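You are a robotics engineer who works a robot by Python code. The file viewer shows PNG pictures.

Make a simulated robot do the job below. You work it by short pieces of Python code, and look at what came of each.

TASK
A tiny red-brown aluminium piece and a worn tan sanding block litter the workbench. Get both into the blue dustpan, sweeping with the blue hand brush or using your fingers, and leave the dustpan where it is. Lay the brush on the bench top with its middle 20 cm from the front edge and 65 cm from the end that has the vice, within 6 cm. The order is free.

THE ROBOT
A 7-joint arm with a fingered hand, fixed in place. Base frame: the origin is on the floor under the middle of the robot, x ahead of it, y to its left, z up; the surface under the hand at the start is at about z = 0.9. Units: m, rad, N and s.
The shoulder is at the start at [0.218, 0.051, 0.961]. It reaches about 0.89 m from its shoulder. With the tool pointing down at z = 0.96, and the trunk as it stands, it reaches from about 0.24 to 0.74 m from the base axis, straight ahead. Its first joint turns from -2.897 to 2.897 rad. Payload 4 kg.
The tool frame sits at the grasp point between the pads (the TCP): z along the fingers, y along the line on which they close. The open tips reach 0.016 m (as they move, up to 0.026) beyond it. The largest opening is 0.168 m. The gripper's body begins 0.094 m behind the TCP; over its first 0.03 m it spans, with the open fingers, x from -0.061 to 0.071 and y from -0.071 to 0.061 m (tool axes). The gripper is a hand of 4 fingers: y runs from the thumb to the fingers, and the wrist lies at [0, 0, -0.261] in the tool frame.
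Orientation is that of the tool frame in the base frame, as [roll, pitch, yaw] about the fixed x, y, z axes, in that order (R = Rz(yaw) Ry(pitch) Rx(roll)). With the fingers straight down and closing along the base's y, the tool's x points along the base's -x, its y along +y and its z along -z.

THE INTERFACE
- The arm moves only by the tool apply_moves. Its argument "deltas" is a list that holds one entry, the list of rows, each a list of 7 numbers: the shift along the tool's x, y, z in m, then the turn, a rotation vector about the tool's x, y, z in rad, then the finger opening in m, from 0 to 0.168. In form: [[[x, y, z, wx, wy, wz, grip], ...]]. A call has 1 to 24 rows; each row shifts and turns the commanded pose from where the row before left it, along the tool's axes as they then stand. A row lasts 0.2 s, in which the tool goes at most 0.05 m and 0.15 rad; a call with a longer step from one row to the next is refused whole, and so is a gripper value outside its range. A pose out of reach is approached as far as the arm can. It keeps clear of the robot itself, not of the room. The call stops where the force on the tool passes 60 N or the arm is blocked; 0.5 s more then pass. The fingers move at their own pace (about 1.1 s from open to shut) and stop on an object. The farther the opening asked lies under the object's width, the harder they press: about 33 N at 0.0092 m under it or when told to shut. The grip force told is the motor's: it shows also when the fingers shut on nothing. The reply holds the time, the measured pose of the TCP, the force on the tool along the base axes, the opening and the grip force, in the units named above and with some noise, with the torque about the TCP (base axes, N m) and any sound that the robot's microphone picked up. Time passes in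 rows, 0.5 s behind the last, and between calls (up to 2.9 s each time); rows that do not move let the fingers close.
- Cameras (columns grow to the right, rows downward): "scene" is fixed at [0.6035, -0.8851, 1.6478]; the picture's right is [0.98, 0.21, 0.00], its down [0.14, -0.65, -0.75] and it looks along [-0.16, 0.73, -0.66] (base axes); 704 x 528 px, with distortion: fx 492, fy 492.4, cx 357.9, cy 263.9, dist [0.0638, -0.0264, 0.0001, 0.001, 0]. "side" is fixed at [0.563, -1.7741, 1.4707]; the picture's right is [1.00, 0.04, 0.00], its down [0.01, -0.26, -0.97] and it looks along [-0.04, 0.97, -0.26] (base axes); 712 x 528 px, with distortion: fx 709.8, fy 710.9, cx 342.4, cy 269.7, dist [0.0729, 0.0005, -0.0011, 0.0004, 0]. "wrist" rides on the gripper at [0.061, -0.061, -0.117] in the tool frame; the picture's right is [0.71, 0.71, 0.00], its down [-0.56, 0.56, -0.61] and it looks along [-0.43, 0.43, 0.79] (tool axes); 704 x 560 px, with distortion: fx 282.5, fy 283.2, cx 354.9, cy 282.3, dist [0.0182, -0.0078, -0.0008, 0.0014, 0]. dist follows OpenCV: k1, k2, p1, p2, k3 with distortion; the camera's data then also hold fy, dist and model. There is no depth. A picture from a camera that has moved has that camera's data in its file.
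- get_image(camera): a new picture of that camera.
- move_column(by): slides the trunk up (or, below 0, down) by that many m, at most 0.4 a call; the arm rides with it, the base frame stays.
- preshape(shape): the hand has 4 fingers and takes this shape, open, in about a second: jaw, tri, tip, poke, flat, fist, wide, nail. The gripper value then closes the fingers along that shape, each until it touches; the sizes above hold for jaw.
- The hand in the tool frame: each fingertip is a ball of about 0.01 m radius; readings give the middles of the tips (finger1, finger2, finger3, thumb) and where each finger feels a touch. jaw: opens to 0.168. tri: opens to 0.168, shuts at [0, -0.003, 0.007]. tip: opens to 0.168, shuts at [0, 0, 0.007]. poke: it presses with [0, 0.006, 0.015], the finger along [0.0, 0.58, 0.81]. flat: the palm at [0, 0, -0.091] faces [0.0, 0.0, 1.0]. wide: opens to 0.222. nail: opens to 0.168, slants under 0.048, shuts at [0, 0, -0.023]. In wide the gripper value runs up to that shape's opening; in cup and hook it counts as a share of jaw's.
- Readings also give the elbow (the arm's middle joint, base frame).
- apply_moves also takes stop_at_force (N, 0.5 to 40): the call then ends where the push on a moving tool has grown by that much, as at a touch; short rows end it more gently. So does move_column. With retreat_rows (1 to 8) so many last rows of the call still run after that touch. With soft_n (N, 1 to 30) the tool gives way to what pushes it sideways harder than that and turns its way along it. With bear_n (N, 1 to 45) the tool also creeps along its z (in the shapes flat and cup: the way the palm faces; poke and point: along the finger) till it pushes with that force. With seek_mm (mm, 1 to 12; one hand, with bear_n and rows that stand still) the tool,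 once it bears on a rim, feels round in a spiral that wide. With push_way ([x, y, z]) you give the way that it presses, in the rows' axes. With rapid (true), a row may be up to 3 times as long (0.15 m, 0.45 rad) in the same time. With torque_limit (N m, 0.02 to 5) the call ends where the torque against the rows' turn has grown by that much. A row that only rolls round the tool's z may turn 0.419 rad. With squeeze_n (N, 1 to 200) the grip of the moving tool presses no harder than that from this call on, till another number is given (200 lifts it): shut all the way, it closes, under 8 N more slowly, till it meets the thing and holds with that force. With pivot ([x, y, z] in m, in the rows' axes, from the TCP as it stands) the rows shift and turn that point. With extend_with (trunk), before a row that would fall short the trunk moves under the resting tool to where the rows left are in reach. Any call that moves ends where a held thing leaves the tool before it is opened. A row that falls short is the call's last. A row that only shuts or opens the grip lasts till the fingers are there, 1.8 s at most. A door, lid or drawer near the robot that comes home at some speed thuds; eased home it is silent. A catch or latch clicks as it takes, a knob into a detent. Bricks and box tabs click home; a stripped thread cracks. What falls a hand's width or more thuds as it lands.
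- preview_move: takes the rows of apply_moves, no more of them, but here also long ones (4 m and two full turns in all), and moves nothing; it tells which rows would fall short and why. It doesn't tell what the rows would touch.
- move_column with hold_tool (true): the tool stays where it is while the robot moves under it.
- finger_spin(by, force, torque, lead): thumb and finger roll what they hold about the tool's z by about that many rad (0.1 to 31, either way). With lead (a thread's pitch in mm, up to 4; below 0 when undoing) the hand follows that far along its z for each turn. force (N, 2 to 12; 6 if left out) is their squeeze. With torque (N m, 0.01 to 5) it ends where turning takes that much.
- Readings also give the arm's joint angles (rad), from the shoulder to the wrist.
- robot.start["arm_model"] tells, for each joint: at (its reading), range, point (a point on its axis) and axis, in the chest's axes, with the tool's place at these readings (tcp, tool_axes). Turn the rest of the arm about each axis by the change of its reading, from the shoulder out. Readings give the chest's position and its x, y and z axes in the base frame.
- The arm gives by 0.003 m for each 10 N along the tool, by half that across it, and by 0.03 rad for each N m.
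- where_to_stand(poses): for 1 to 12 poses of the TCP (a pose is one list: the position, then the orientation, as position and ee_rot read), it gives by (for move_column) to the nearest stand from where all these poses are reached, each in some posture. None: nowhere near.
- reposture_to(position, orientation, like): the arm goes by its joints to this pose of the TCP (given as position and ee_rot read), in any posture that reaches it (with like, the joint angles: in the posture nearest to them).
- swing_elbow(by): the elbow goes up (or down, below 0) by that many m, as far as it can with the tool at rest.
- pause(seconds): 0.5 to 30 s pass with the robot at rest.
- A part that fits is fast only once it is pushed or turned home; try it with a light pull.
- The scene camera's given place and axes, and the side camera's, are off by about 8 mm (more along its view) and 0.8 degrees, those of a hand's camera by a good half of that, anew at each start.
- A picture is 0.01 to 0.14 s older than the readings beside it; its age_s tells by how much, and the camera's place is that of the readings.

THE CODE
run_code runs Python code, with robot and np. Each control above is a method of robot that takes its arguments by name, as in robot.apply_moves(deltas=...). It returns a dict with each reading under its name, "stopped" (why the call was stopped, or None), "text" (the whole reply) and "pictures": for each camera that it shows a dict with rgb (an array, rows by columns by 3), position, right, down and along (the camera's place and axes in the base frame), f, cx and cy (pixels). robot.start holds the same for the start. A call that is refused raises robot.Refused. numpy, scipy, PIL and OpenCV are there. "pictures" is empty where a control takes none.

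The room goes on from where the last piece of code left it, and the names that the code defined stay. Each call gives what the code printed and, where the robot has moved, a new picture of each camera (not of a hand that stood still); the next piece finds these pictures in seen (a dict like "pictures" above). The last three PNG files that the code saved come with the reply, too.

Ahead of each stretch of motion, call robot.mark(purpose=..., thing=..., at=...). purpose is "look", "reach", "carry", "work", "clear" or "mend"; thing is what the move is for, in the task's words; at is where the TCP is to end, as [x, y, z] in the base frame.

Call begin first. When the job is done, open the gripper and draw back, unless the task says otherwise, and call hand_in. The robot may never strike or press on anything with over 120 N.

Request:
begin()

```text
The code runs in /workdir/runs/start0.
time_s: 0.0
position: [0.4042, 0.0412, 1.1855]
ee_rot: [-3.141, -0.001, 3.141]
contact_force: [-0.3, -0.2, 0.6]
ft_torque: [0.0, 0.02, -0.01]
width: 0.1679
finger_force: 0.0
shape: jaw
fingertips: [[0.0933, 0.0002, 0.0075], [0.0005, 0.0932, 0.0074], [-0.0934, 0.0004, 0.0072], [-0.0003, -0.0936, 0.007]]
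joint angles: [-0.314, 0.37, -0.368, 1.527, 0.0, 1.983, -1.627]
elbow: [0.1566, 0.0564, 1.2988]
trunk travel left (down, up): [-0.525, 0.065]
chest position: [0.0002, -0.0006, 1.0411]
chest axes: [[1.0, 0.0, 0.0], [0.0, 1.0, -0.0001], [0.0, 0.0001, 1.0]]
at 0 s; pictures: scene, wrist, side
```

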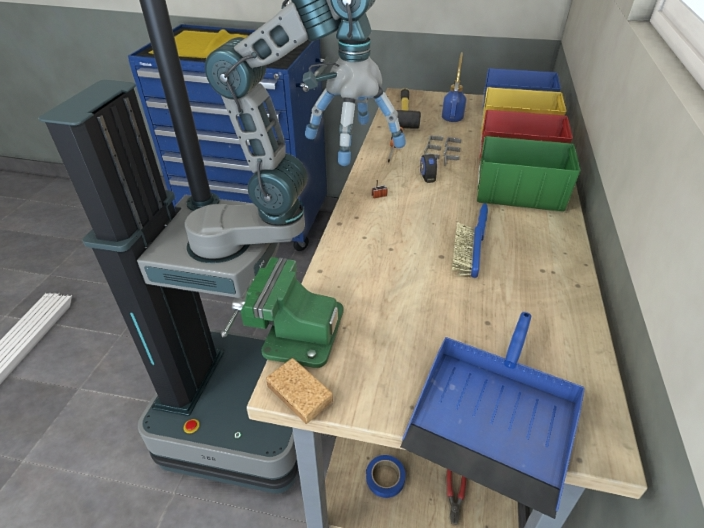

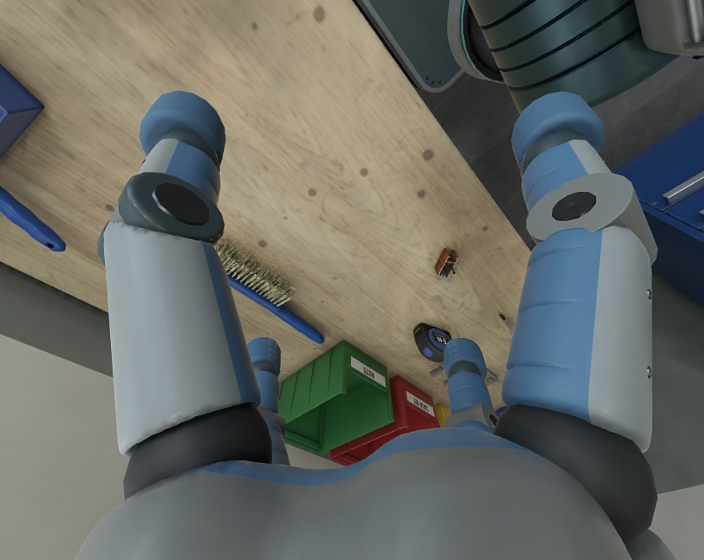

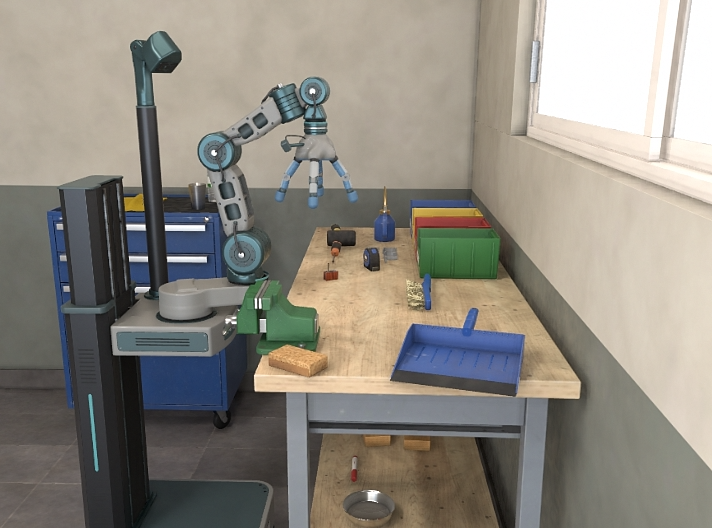

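```python
import numpy as np, cv2
from PIL import Image
S=robot.start
print(S.keys())
for k,v in S['pictures'].items():
    print(k,{a:(b if a!='rgb' else b.shape) for a,b in v.items()})
print(S['arm_model'])
def crop(img,x0,y0,x1,y1,s,name):
    im=Image.fromarray(img[y0:y1,x0:x1]).resize(((x1-x0)*s,(y1-y0)*s),Image.BICUBIC); im.save(name)
P=S['pictures']
crop(P['scene']['rgb'],330,70,600,300,4,'a.png')
crop(P['scene']['rgb'],230,240,660,528,3,'b.png')
crop(P['wrist']['rgb'],380,220,540,380,6,'c.png')
```

```text
dict_keys(['stopped', 'text', 'time_s', 'position', 'ee_rot', 'contact_force', 'ft_torque', 'width', 'finger_force', 'shape', 'fingertips', 'joint angles', 'elbow', 'trunk travel left (down, up)', 'chest position', 'chest axes', 'pictures', 'arm_model'])
scene {'position': array([ 0.6035, -0.8851,  1.6478]), 'right': array([0.9779, 0.2089, 0.    ]), 'down': array([ 0.1385, -0.6484, -0.7486]), 'along': array([-0.1564,  0.7321, -0.663 ]), 'f': 492.0, 'cx': 357.9, 'cy': 263.9, 'fy': 492.4, 'dist': array([ 0.0638, -0.0264,  0.0001,  0.001 ,  0.    ]), 'model': 'radial', 'age_s': 0.086, 'rgb': (528, 704, 3)}
wrist {'position': array([ 0.3437, -0.0217,  1.3025]), 'right': array([-7.064e-01,  7.078e-01,  3.000e-04]), 'down': array([0.5585, 0.5571, 0.6146]), 'along': array([ 0.4349,  0.4343, -0.7889]), 'f': 282.5, 'cx': 354.9, 'cy': 282.3, 'fy': 283.2, 'dist': array([ 0.0182, -0.0078, -0.0008,  0.0014,  0.    ]), 'model': 'radial', 'age_s': 0.027, 'rgb': (560, 704, 3)}
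side {'position': array([ 0.563 , -1.7741,  1.4707]), 'right': array([0.9992, 0.0391, 0.    ]), 'down': array([ 0.01  , -0.2566, -0.9665]), 'along': array([-0.0378,  0.9657, -0.2568]), 'f': 709.8, 'cx': 342.4, 'cy': 269.7, 'fy': 710.9, 'dist': array([ 0.0729,  0.0005, -0.0011,  0.0004,  0.    ]), 'model': 'radial', 'age_s': 0.097, 'rgb': (528, 712, 3)}
{'at': [-0.31329, 0.36931, -0.36896, 1.52699, 0.0, 1.98357, -1.62665], 'range': [[-2.86234, 2.86234], [-2.35619, 2.35619], [-1.46608, 2.05949], [0.03491, 2.56563], [-1.46608, 1.46608], [-2.00713, 2.00713], [-3.00197, 3.00197]], 'point': [[0.06, -0.0001, -0.1597], [0.2179, 0.0511, -0.0797], [0.2179, 0.0511, 0.0001], [0.157, 0.0545, 0.2577], [0.336, 0.0444, 0.3754], [0.4045, 0.0406, 0.4055], [0.4045, 0.0406, 0.3355]], 'axis': [[0.0, 0.0001, -1.0], [0.0, 0.0001, -1.0], [0.0559, 0.9984, 0.0001], [0.0559, 0.9984, 0.0001], [0.4004, -0.0223, -0.9161], [0.0558, 0.9984, 0.0001], [0.0, 0.0001, -1.0]], 'slides': [False, False, False, False, False, False, False], 'tcp': [0.4045, 0.0406, 0.1447], 'tool_axes': [[-1.0, 0.0001, 0.0], [0.0001, 1.0, 0.0001], [0.0, 0.0001, -1.0]]}
at 0 s; pictures: a.png, b.png, c.png
```

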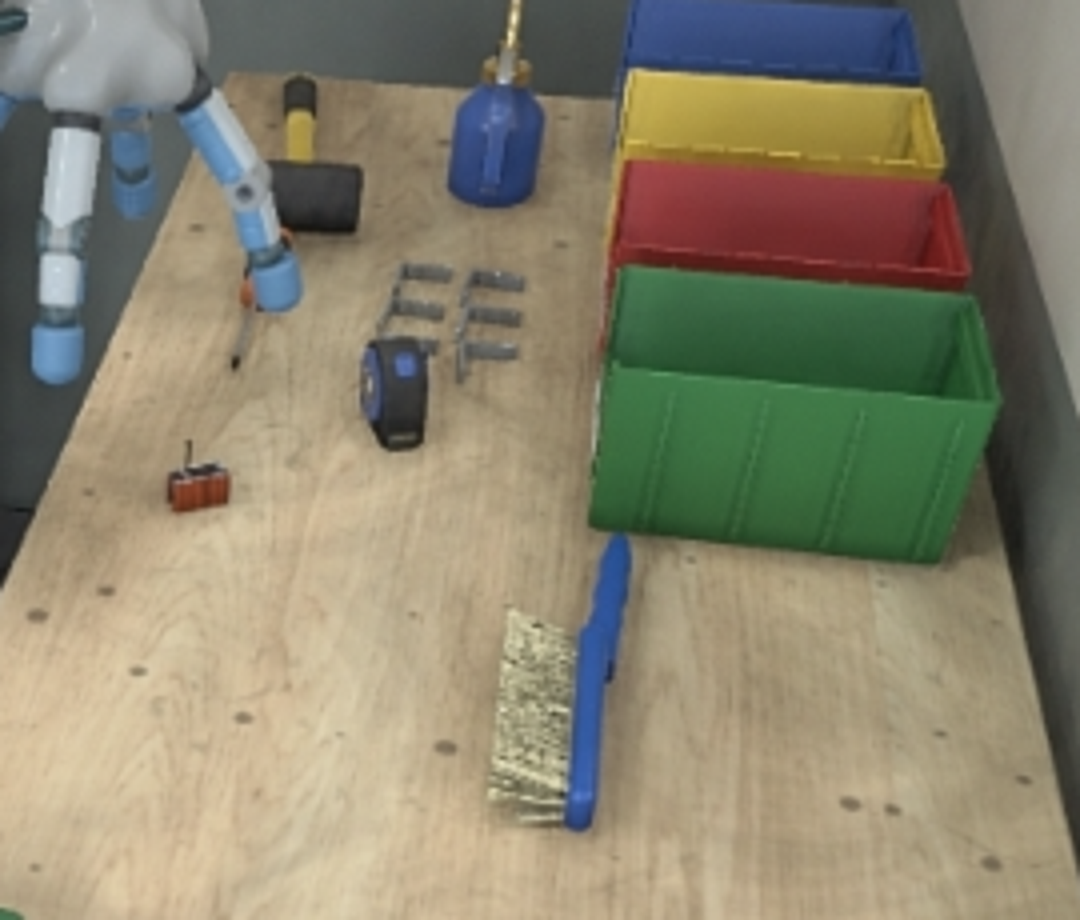

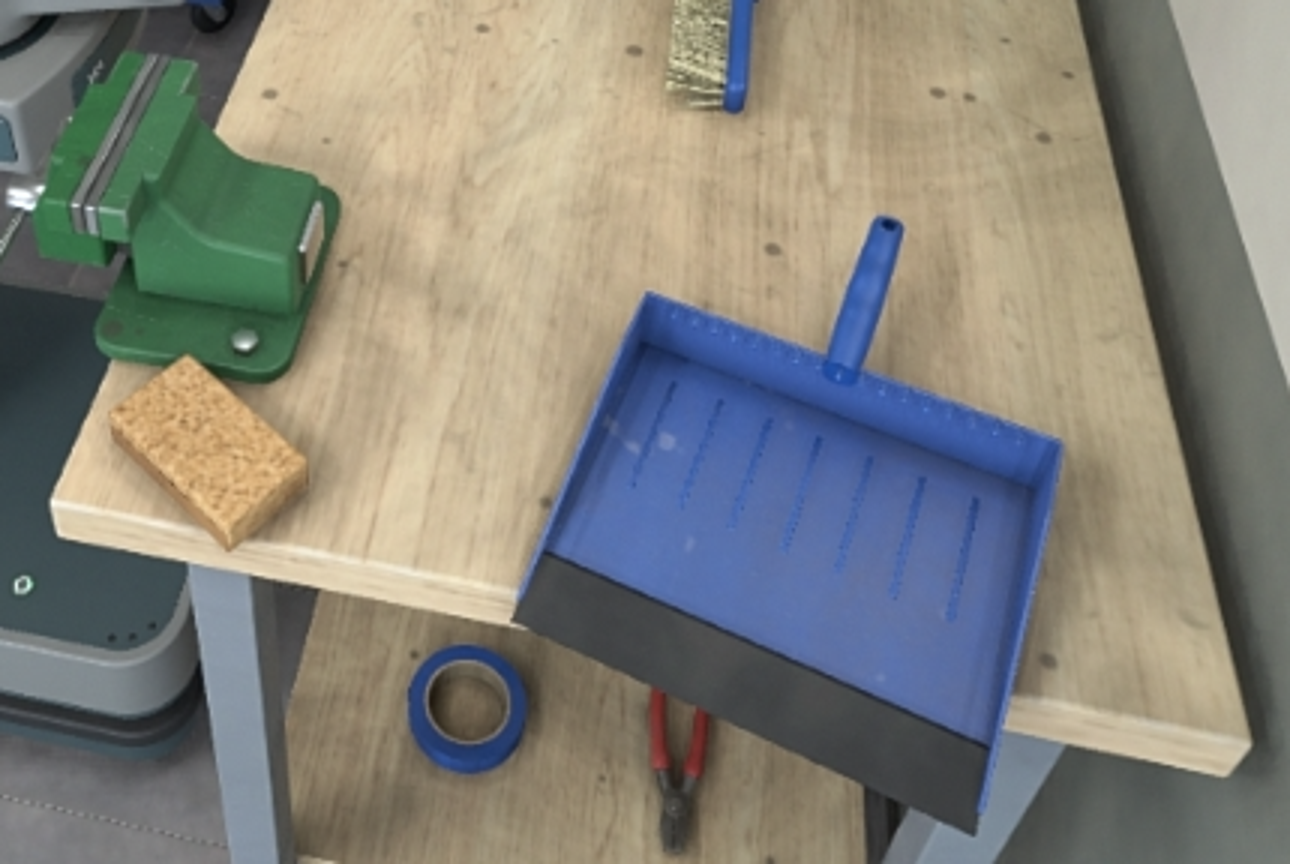

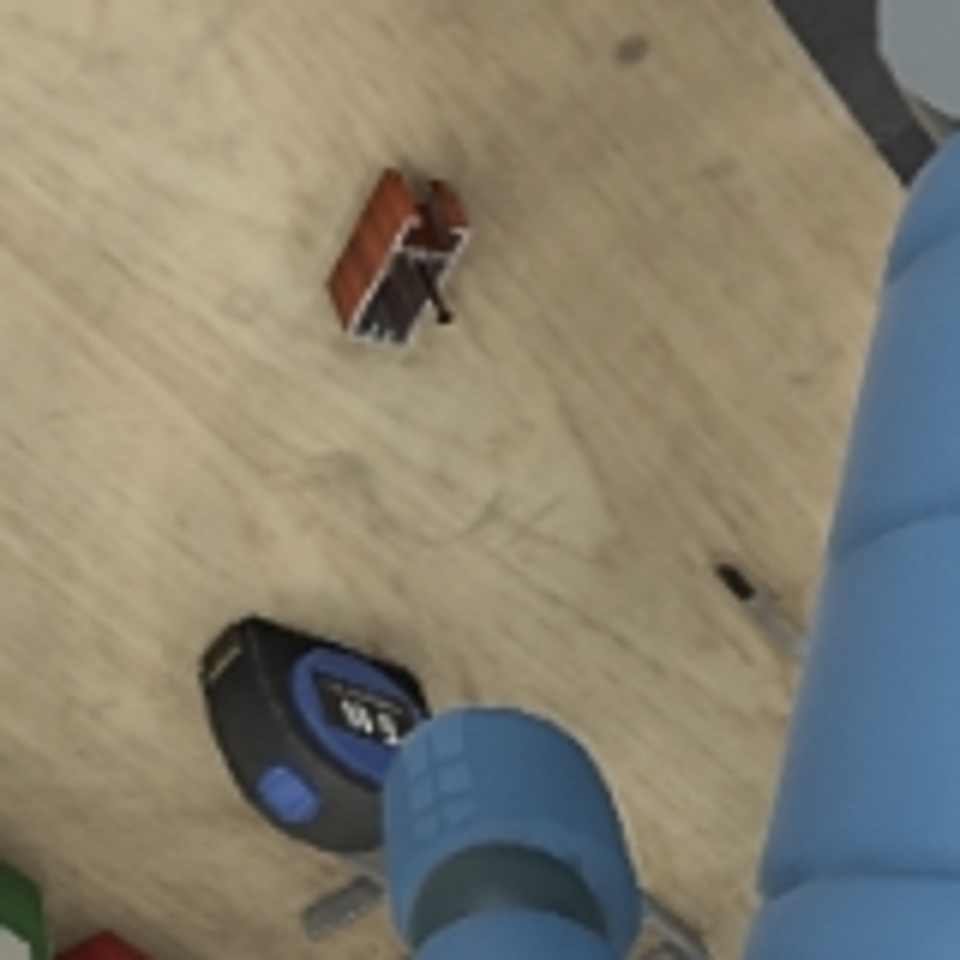

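```python
def K(c): return np.array([[c['f'],0,c['cx']],[0,c.get('fy',c['f']),c['cy']],[0,0,1.]])
def Rm(c): return np.array([c['right'],c['down'],c['along']],float)
def ray(c,u,v):
    p=cv2.undistortPoints(np.array([[[u,v]]],float),K(c),np.array(c['dist'],float))[0,0]
    d=Rm(c).T@np.array([p[0],p[1],1.]); return np.array(c['position'],float),d/np.linalg.norm(d)
def onz(c,u,v,z):
    o,d=ray(c,u,v); return o+d*(z-o[2])/d[2]
def proj(c,X):
    X=np.atleast_2d(np.array(X,float)); Y=(X-c['position'])@Rm(c).T
    return cv2.projectPoints(Y,np.zeros(3),np.zeros(3),K(c),np.array(c['dist'],float))[0][:,0]
def tri(*obs):
    A=np.zeros((3,3));b=np.zeros(3);rs=[]
    for c,u,v in obs:
        o,d=ray(c,u,v);M=np.eye(3)-np.outer(d,d);A+=M;b+=M@o;rs.append((o,M))
    X=np.linalg.solve(A,b); return X,[round(float(np.linalg.norm(M@(X-o))),4) for o,M in rs]
def crop(img,x0,y0,x1,y1,s,name,grid=10):
    im=cv2.resize(img[y0:y1,x0:x1],None,fx=s,fy=s,interpolation=cv2.INTER_CUBIC)
    im=np.ascontiguousarray(im)
    for x in range((x0//grid+1)*grid,x1,grid):
        X=int((x-x0+.5)*s); cv2.line(im,(X,0),(X,8),(255,255,0),1); cv2.putText(im,str(x),(X-12,20),0,0.35,(255,255,0),1)
    for y in range((y0//grid+1)*grid,y1,grid):
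        Y=int((y-y0+.5)*s); cv2.line(im,(0,Y),(8,Y),(255,255,0),1); cv2.putText(im,str(y),(10,Y+4),0,0.35,(255,255,0),1)
    Image.fromarray(im).save(name)
np.set_printoptions(precision=4,suppress=True)
crop(P['side']['rgb'],240,270,420,410,6,'a.png')
crop(P['side']['rgb'],380,260,600,410,5,'b.png')
crop(P['side']['rgb'],270,150,450,300,6,'c.png')
```

```text
at 0 s; pictures: a.png, b.png, c.png
```

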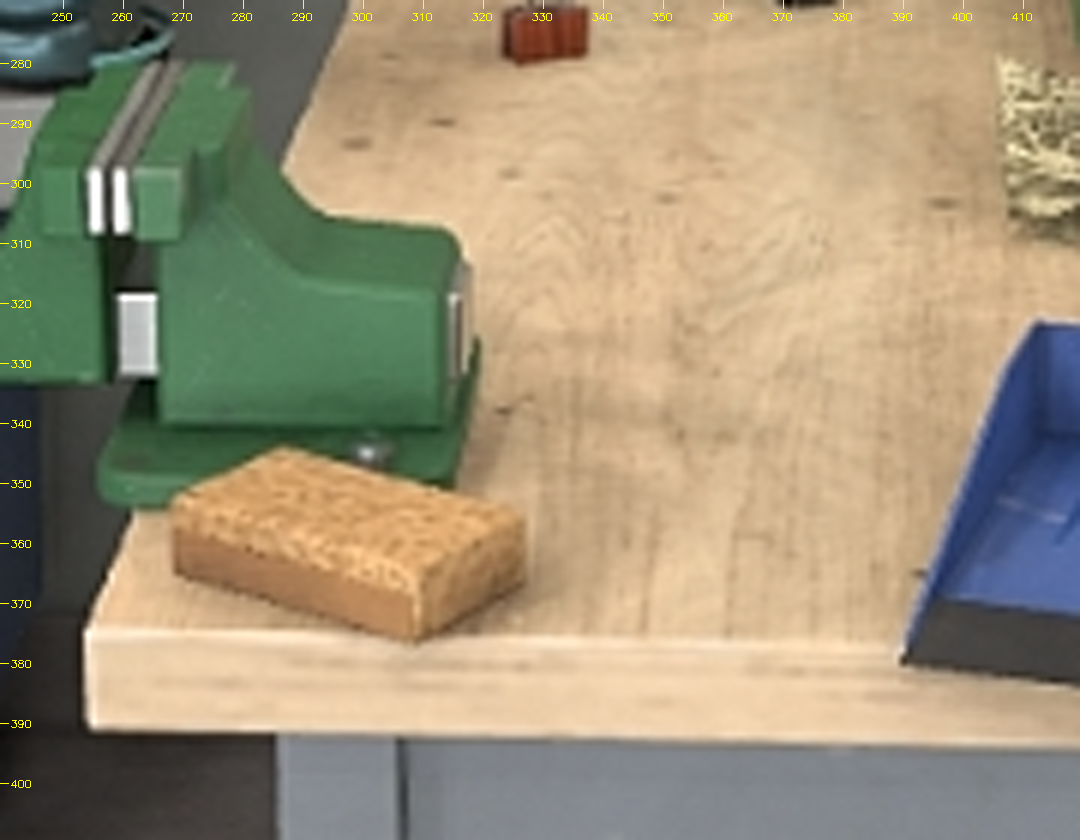

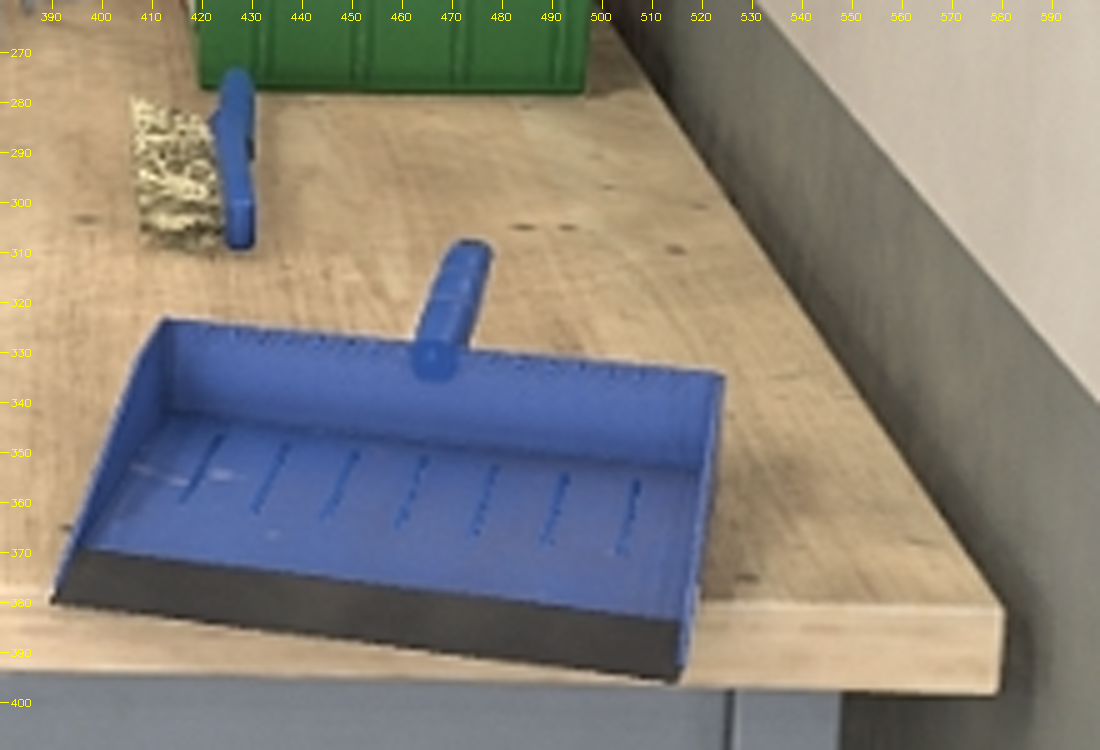

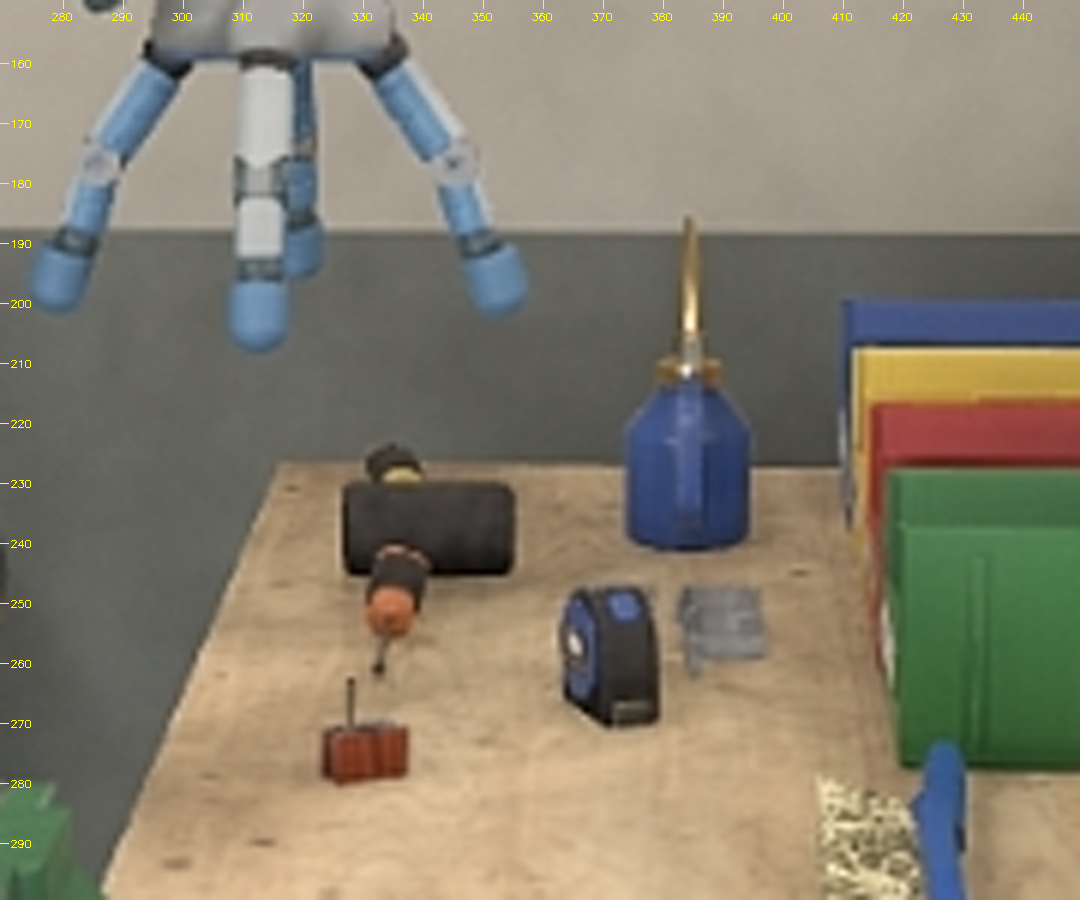

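```python
crop(P['scene']['rgb'],240,320,360,440,8,'a.png')
crop(P['scene']['rgb'],295,110,475,290,6,'b.png')
crop(P['wrist']['rgb'],200,0,560,360,3,'c.png',20)
```

```text
at 0 s; pictures: a.png, b.png, c.png
```

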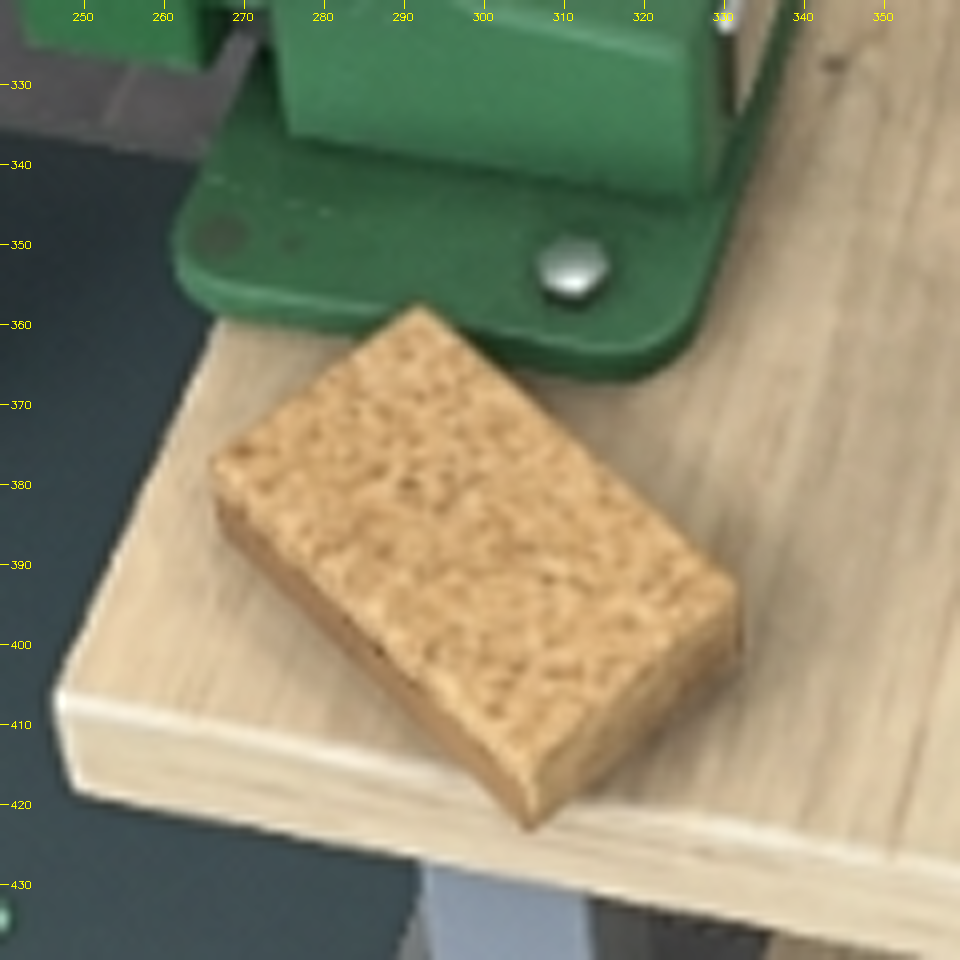

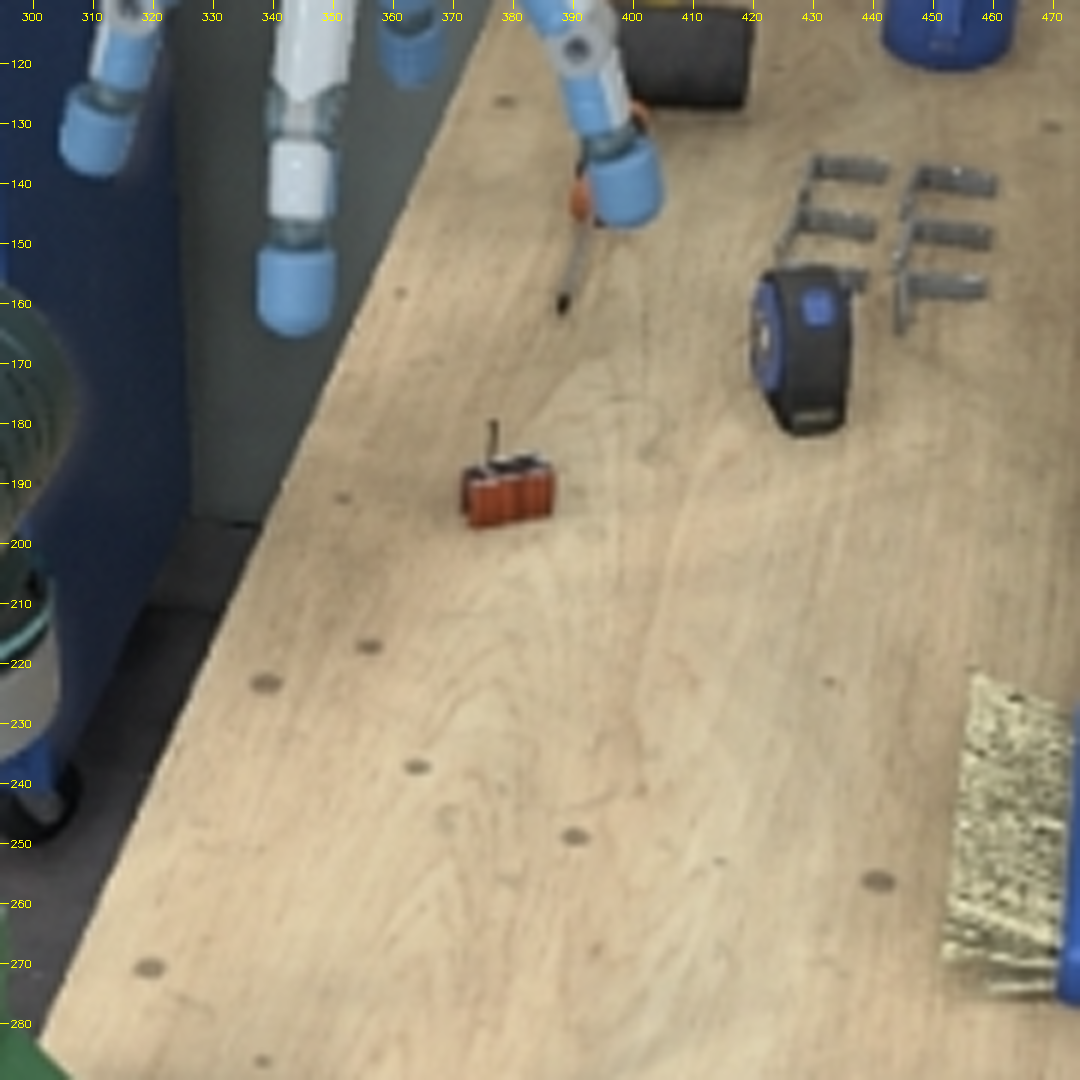

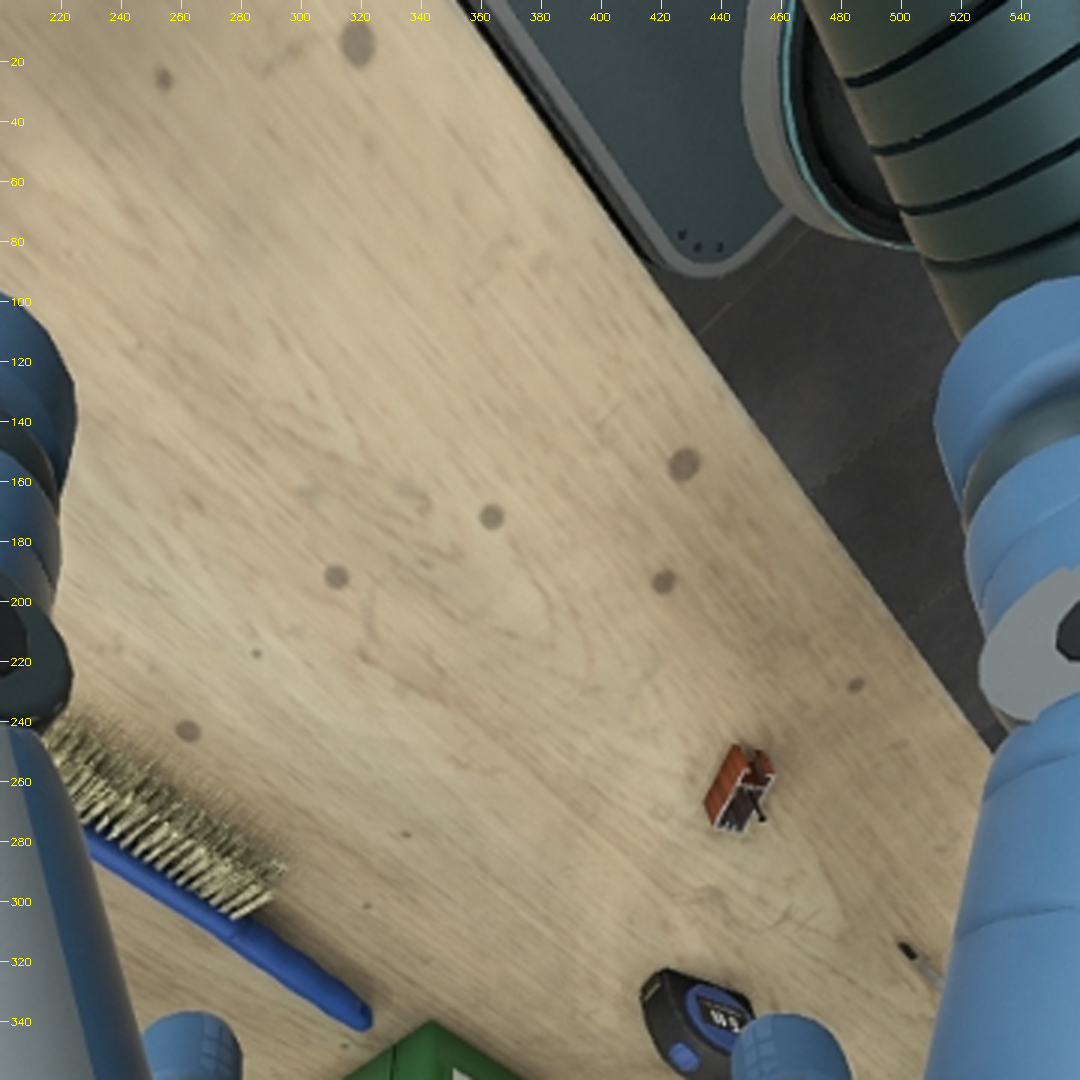

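```python
from scipy.optimize import least_squares
from scipy.spatial.transform import Rotation as Ro
def px(x0,y0,s): return lambda X,Y:(x0+X/s-.5,y0+Y/s-.5)
sb=px(295,110,6); sa=px(240,320,8); wc=px(200,0,3); da=px(240,270,6); db=px(380,260,5); dc=px(270,150,6); sb0=px(230,240,3); sa0=px(330,70,4); wc0=px(380,220,6)
pts={ # name:(on table, obs)
'A':(1,{'scene':sb(266,684),'wrist':wc(684,464),'side':da(357,144)}),
'B':(1,{'scene':sb(369,647),'wrist':wc(664,581),'side':da(443,122)}),
'C':(1,{'scene':sb(416,767),'wrist':wc(491,517),'side':da(511,173)}),
'D':(1,{'scene':sb(575,837),'wrist':wc(336,577),'side':da(668,198)}),
'E':(1,{'scene':sb(878,881),'wrist':wc(188,731),'side':da(944,204)}),
'F':(1,{'scene':sb(149,968),'wrist':wc(357,44)}),
'G':(1,{'scene':sb(262,1061),'wrist':wc(163,79)}),
'H':(1,{'scene':sb(343,498),'wrist':wc(856,685),'side':da(390,56)}),
'I':(1,{'scene':sb(830,682),'wrist':wc(406,834)}),
'J':(1,{'scene':sb(720,861),'wrist':wc(257,654)}),
'K':(1,{'scene':sa(834,65),'side':da(503,411)}),
'L':(1,{'scene':sb0(937,92),'side':db(523,227)}),
'M':(1,{'scene':sb0(1043,137),'side':db(676,249)}),
'N':(1,{'scene':sb0(1048,661),'side':db(747,577)}),
'O':(1,{'scene':sb(1052,127),'side':dc(798,572)}),
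'c1':(1,{'scene':sa(58,698),'side':da(88,628)}),
'c2':(1,{'scene':sb0(1250,740),'side':db(1003,604)}),
'c3':(1,{'scene':sa0(230,72),'side':dc(278,463)}),
'screw':(0,{'scene':sb(494,423),'wrist':wc(762,818),'side':dc(351,680)}),
'panBL':(0,{'scene':sb0(648,292),'side':db(164,319)}),
'panBR':(0,{'scene':sb0(1062,440),'side':db(724,374)}),
'panFL':(0,{'scene':sb0(514,622),'side':db(52,602)}),
'panFR':(0,{'scene':sb0(976,834),'side':db(680,683)}),
'blk1':(0,{'scene':sa(420,303),'side':da(285,447)}),
'blk2':(0,{'scene':sa(738,585),'side':da(525,515)}),
'blk3':(0,{'scene':sa(528,748),'side':da(418,572)}),
'blk4':(0,{'scene':sa(210,460),'side':da(172,500)}),
'blk3b':(1,{'scene':sa(530,830),'side':da(416,642)}),
}
def toolR(rot): return Ro.from_euler('xyz',rot).as_matrix()
R0=toolR(S['ee_rot']); p0=np.array(S['position'])
tips=[p0+R0@np.array(t) for t in S['fingertips']]
known=[(tips[0],{'scene':sb(95,146),'side':dc(58,287)}),(tips[2],{'scene':sb(627,197),'side':dc(498,289)}),(tips[3],{'scene':sb(295,303),'side':dc(258,325)}),(tips[1],{'scene':sb(410,60),'side':dc(298,256)})]
names=list(pts)
for n in names: print(n,tri(*[(P[k],*uv) for k,uv in pts[n][1].items()]))
for X,o in known: print(X,[(np.array(uv)-proj(P[k],X)[0]) for k,uv in o.items()])
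def adj(c,d):
    c=dict(c); Q=Ro.from_rotvec(d[3:]).as_matrix()
    c['position']=np.array(c['position'])+d[:3]
    for k in('right','down','along'): c[k]=Q@np.array(c[k])
    return c
cams=['scene','side','wrist']
def res(x):
    C={k:adj(P[k],x[6*i:6*i+6]) for i,k in enumerate(cams)}; zt=x[18]; X=x[19:].reshape(-1,3); r=[]
    for i,k in enumerate(cams):
        f=.6 if k=='wrist' else 1
        r+=list(x[6*i:6*i+3]/(0.006*f))+list(x[6*i+3:6*i+6]/(0.009*f))
    for n,Xi in zip(names,X):
        for k,uv in pts[n][1].items(): r+=list((proj(C[k],Xi)[0]-uv)/(0.4 if len(n)==1 else .8))
        if pts[n][0]: r.append((Xi[2]-zt)/(0.0003 if len(n)==1 else .002))
    for Xi,o in known:
        for k,uv in o.items(): r+=list((proj(C[k],Xi)[0]-uv)/.8)
    return np.array(r)
x0=np.r_[np.zeros(18),.9,np.ravel([tri(*[(P[k],*uv) for k,uv in pts[n][1].items()])[0] for n in names])]
sol=least_squares(res,x0); x=sol.x
print(sol.cost,len(sol.fun),x[:18].reshape(3,6),x[18])
W=dict(zip(names,x[19:].reshape(-1,3)))
for n in names: print(n,W[n])
D={k:x[6*i:6*i+6] for i,k in enumerate(cams)}
C={k:adj(P[k],D[k]) for k in cams}
```

```text
A (array([0.3516, 0.1128, 0.8913]), [0.016, 0.0088, 0.018])
B (array([0.3893, 0.1497, 0.8908]), [0.0165, 0.0083, 0.0177])
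C (array([0.4273, 0.0685, 0.8911]), [0.0157, 0.0069, 0.0173])
D (array([0.5   , 0.0358, 0.8906]), [0.0152, 0.0056, 0.0167])
E (array([0.6232, 0.0332, 0.8904]), [0.0159, 0.0044, 0.0161])
F (array([ 0.3422, -0.0777,  0.8788]), [0.0026, 0.0026])
G (array([ 0.3988, -0.1218,  0.8825]), [0.0033, 0.0033])
H (array([0.3526, 0.2637, 0.8919]), [0.0182, 0.0103, 0.0185])
I (array([0.5849, 0.1687, 0.8814]), [0.0093, 0.0093])
J (array([0.5534, 0.0343, 0.8827]), [0.0077, 0.0077])
K (array([ 0.4516, -0.2647,  0.9115]), [0.0094, 0.0094])
L (array([ 0.847 , -0.0005,  0.9066]), [0.0142, 0.0142])
M (array([ 0.9186, -0.031 ,  0.9045]), [0.0149, 0.0149])
N (array([ 0.8719, -0.4376,  0.9   ]), [0.0111, 0.0111])
O (array([0.66  , 0.584 , 0.9342]), [0.0149, 0.0149])
c1 (array([ 0.3291, -0.4674,  0.9092]), [0.0075, 0.0075])
c2 (array([ 0.9656, -0.4561,  0.8976]), [0.0119, 0.0119])
c3 (array([0.3525, 0.8255, 0.9479]), [0.01, 0.01])
screw (array([0.4238, 0.2635, 0.9412]), [0.0183, 0.009, 0.0184])
panBL (array([ 0.6482, -0.2812,  0.9532]), [0.011, 0.011])
panBR (array([ 0.8809, -0.3301,  0.9461]), [0.0125, 0.0125])
panFL (array([ 0.5962, -0.4817,  0.9058]), [0.0093, 0.0093])
panFR (array([ 0.8274, -0.5342,  0.8986]), [0.0105, 0.0105])
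blk1 (array([ 0.383 , -0.3745,  0.9385]), [0.0089, 0.0089])
blk2 (array([ 0.4699, -0.4276,  0.9348]), [0.0093, 0.0093])
blk3 (array([ 0.4373, -0.472 ,  0.9324]), [0.0094, 0.0094])
blk4 (array([ 0.3507, -0.4226,  0.9372]), [0.0083, 0.0083])
blk3b (array([ 0.4372, -0.4766,  0.9095]), [0.009, 0.009])
[0.3109 0.0415 1.1781] [array([-3.3965,  8.3747]), array([ 6.7412, -0.4536])]
[0.4976 0.0415 1.1782] [array([-3.1593,  8.2211]), array([ 7.9098, -0.5729])]
[ 0.4044 -0.0524  1.1786] [array([-3.5189,  8.299 ]), array([ 7.2248, -0.3134])]
[0.4037 0.1344 1.178 ] [array([-3.1274,  8.878 ]), array([ 7.9714, -0.4139])]
8.412297281767735 179 [[ 0.0045 -0.0034  0.0024  0.0156  0.0013 -0.0024]
 [-0.0036  0.0048  0.001  -0.0015  0.0021  0.0085]
 [ 0.001   0.0014 -0.0033  0.0009 -0.0012  0.001 ]] 0.8971560239364751
A [0.3464 0.1177 0.8971]
B [0.3842 0.154  0.8972]
C [0.4221 0.0734 0.8972]
D [0.4943 0.0408 0.8972]
E [0.6166 0.0382 0.8971]
F [ 0.3461 -0.0724  0.8971]
G [ 0.401  -0.1147  0.8972]
H [0.3472 0.2693 0.8971]
I [0.5847 0.1691 0.8971]
J [0.5535 0.0377 0.8972]
K [ 0.441  -0.2311  0.8971]
L [0.846  0.0364 0.8971]
M [0.9182 0.0008 0.8971]
N [ 0.8688 -0.4231  0.8972]
O [0.656  0.7294 0.8972]
c1 [ 0.3169 -0.4445  0.897 ]
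c2 [ 0.962  -0.444   0.8971]
c3 [0.3173 1.0488 0.8971]
screw [0.4183 0.267  0.9476]
panBL [ 0.6432 -0.2538  0.9436]
panBR [ 0.8781 -0.3133  0.9433]
panFL [ 0.5906 -0.4634  0.8979]
panFR [ 0.8239 -0.5215  0.8961]
blk1 [ 0.371  -0.3467  0.9254]
blk2 [ 0.4611 -0.4045  0.924 ]
blk3 [ 0.428  -0.4507  0.9219]
blk4 [ 0.3384 -0.3975  0.9248]
blk3b [ 0.4277 -0.4547  0.8978]
at 0 s; pictures: none, as the robot has not moved
```

```python
ZT=0.897
def topdown(c,img,x0,x1,y0,y1,z,s,name=None,g=0.02):
    # picture: right=+x, up=+y
    xs=np.arange(x0,x1,1/s); ys=np.arange(y1,y0,-1/s); XX,YY=np.meshgrid(xs,ys)
    Xw=np.c_[XX.ravel(),YY.ravel(),np.full(XX.size,z)]
    Y=(Xw-c['position'])@Rm(c).T; a=Y[:,0]/Y[:,2]; b=Y[:,1]/Y[:,2]; k1,k2,p1,p2,k3=c['dist']; r2=a*a+b*b; f=1+k1*r2+k2*r2**2
    u=(a*f+2*p1*a*b+p2*(r2+2*a*a))*c['f']+c['cx']; v=(b*f+p1*(r2+2*b*b)+2*p2*a*b)*c['fy']+c['cy']
    bad=(Y[:,2]<0.01)|(r2>4); u[bad]=-9; v[bad]=-9
    im=cv2.remap(img,u.reshape(XX.shape).astype('f4'),v.reshape(XX.shape).astype('f4'),cv2.INTER_CUBIC)
    ov=im.copy()
    for xx in np.arange(np.ceil(x0/g)*g,x1,g):
        X=int((xx-x0)*s); cv2.line(ov,(X,0),(X,im.shape[0]),(0,255,255),1); cv2.putText(im,'%.2f'%xx,(X-14,12),0,.38,(255,0,0),1)
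    for yy in np.arange(np.ceil(y0/g)*g,y1,g):
        Yp=int((y1-yy)*s); cv2.line(ov,(0,Yp),(im.shape[1],Yp),(0,255,255),1); cv2.putText(im,'%.2f'%yy,(2,Yp+4),0,.38,(255,0,0),1)
    im=cv2.addWeighted(im,.78,ov,.22,0)
    if name: Image.fromarray(im).save(name)
    return im
a=topdown(C['scene'],P['scene']['rgb'],.3,.85,-.1,.5,ZT+.012,1600,g=.05)
b=topdown(C['wrist'],P['wrist']['rgb'],.3,.85,-.1,.5,ZT+.012,1600,g=.05)
Image.fromarray(np.hstack([a,b])).save('a.png')
crop(P['scene']['rgb'],440,190,510,290,10,'b.png')
crop(P['wrist']['rgb'],200,225,340,355,7,'c.png')
```

```text
at 0 s; pictures: a.png, b.png, c.png
```

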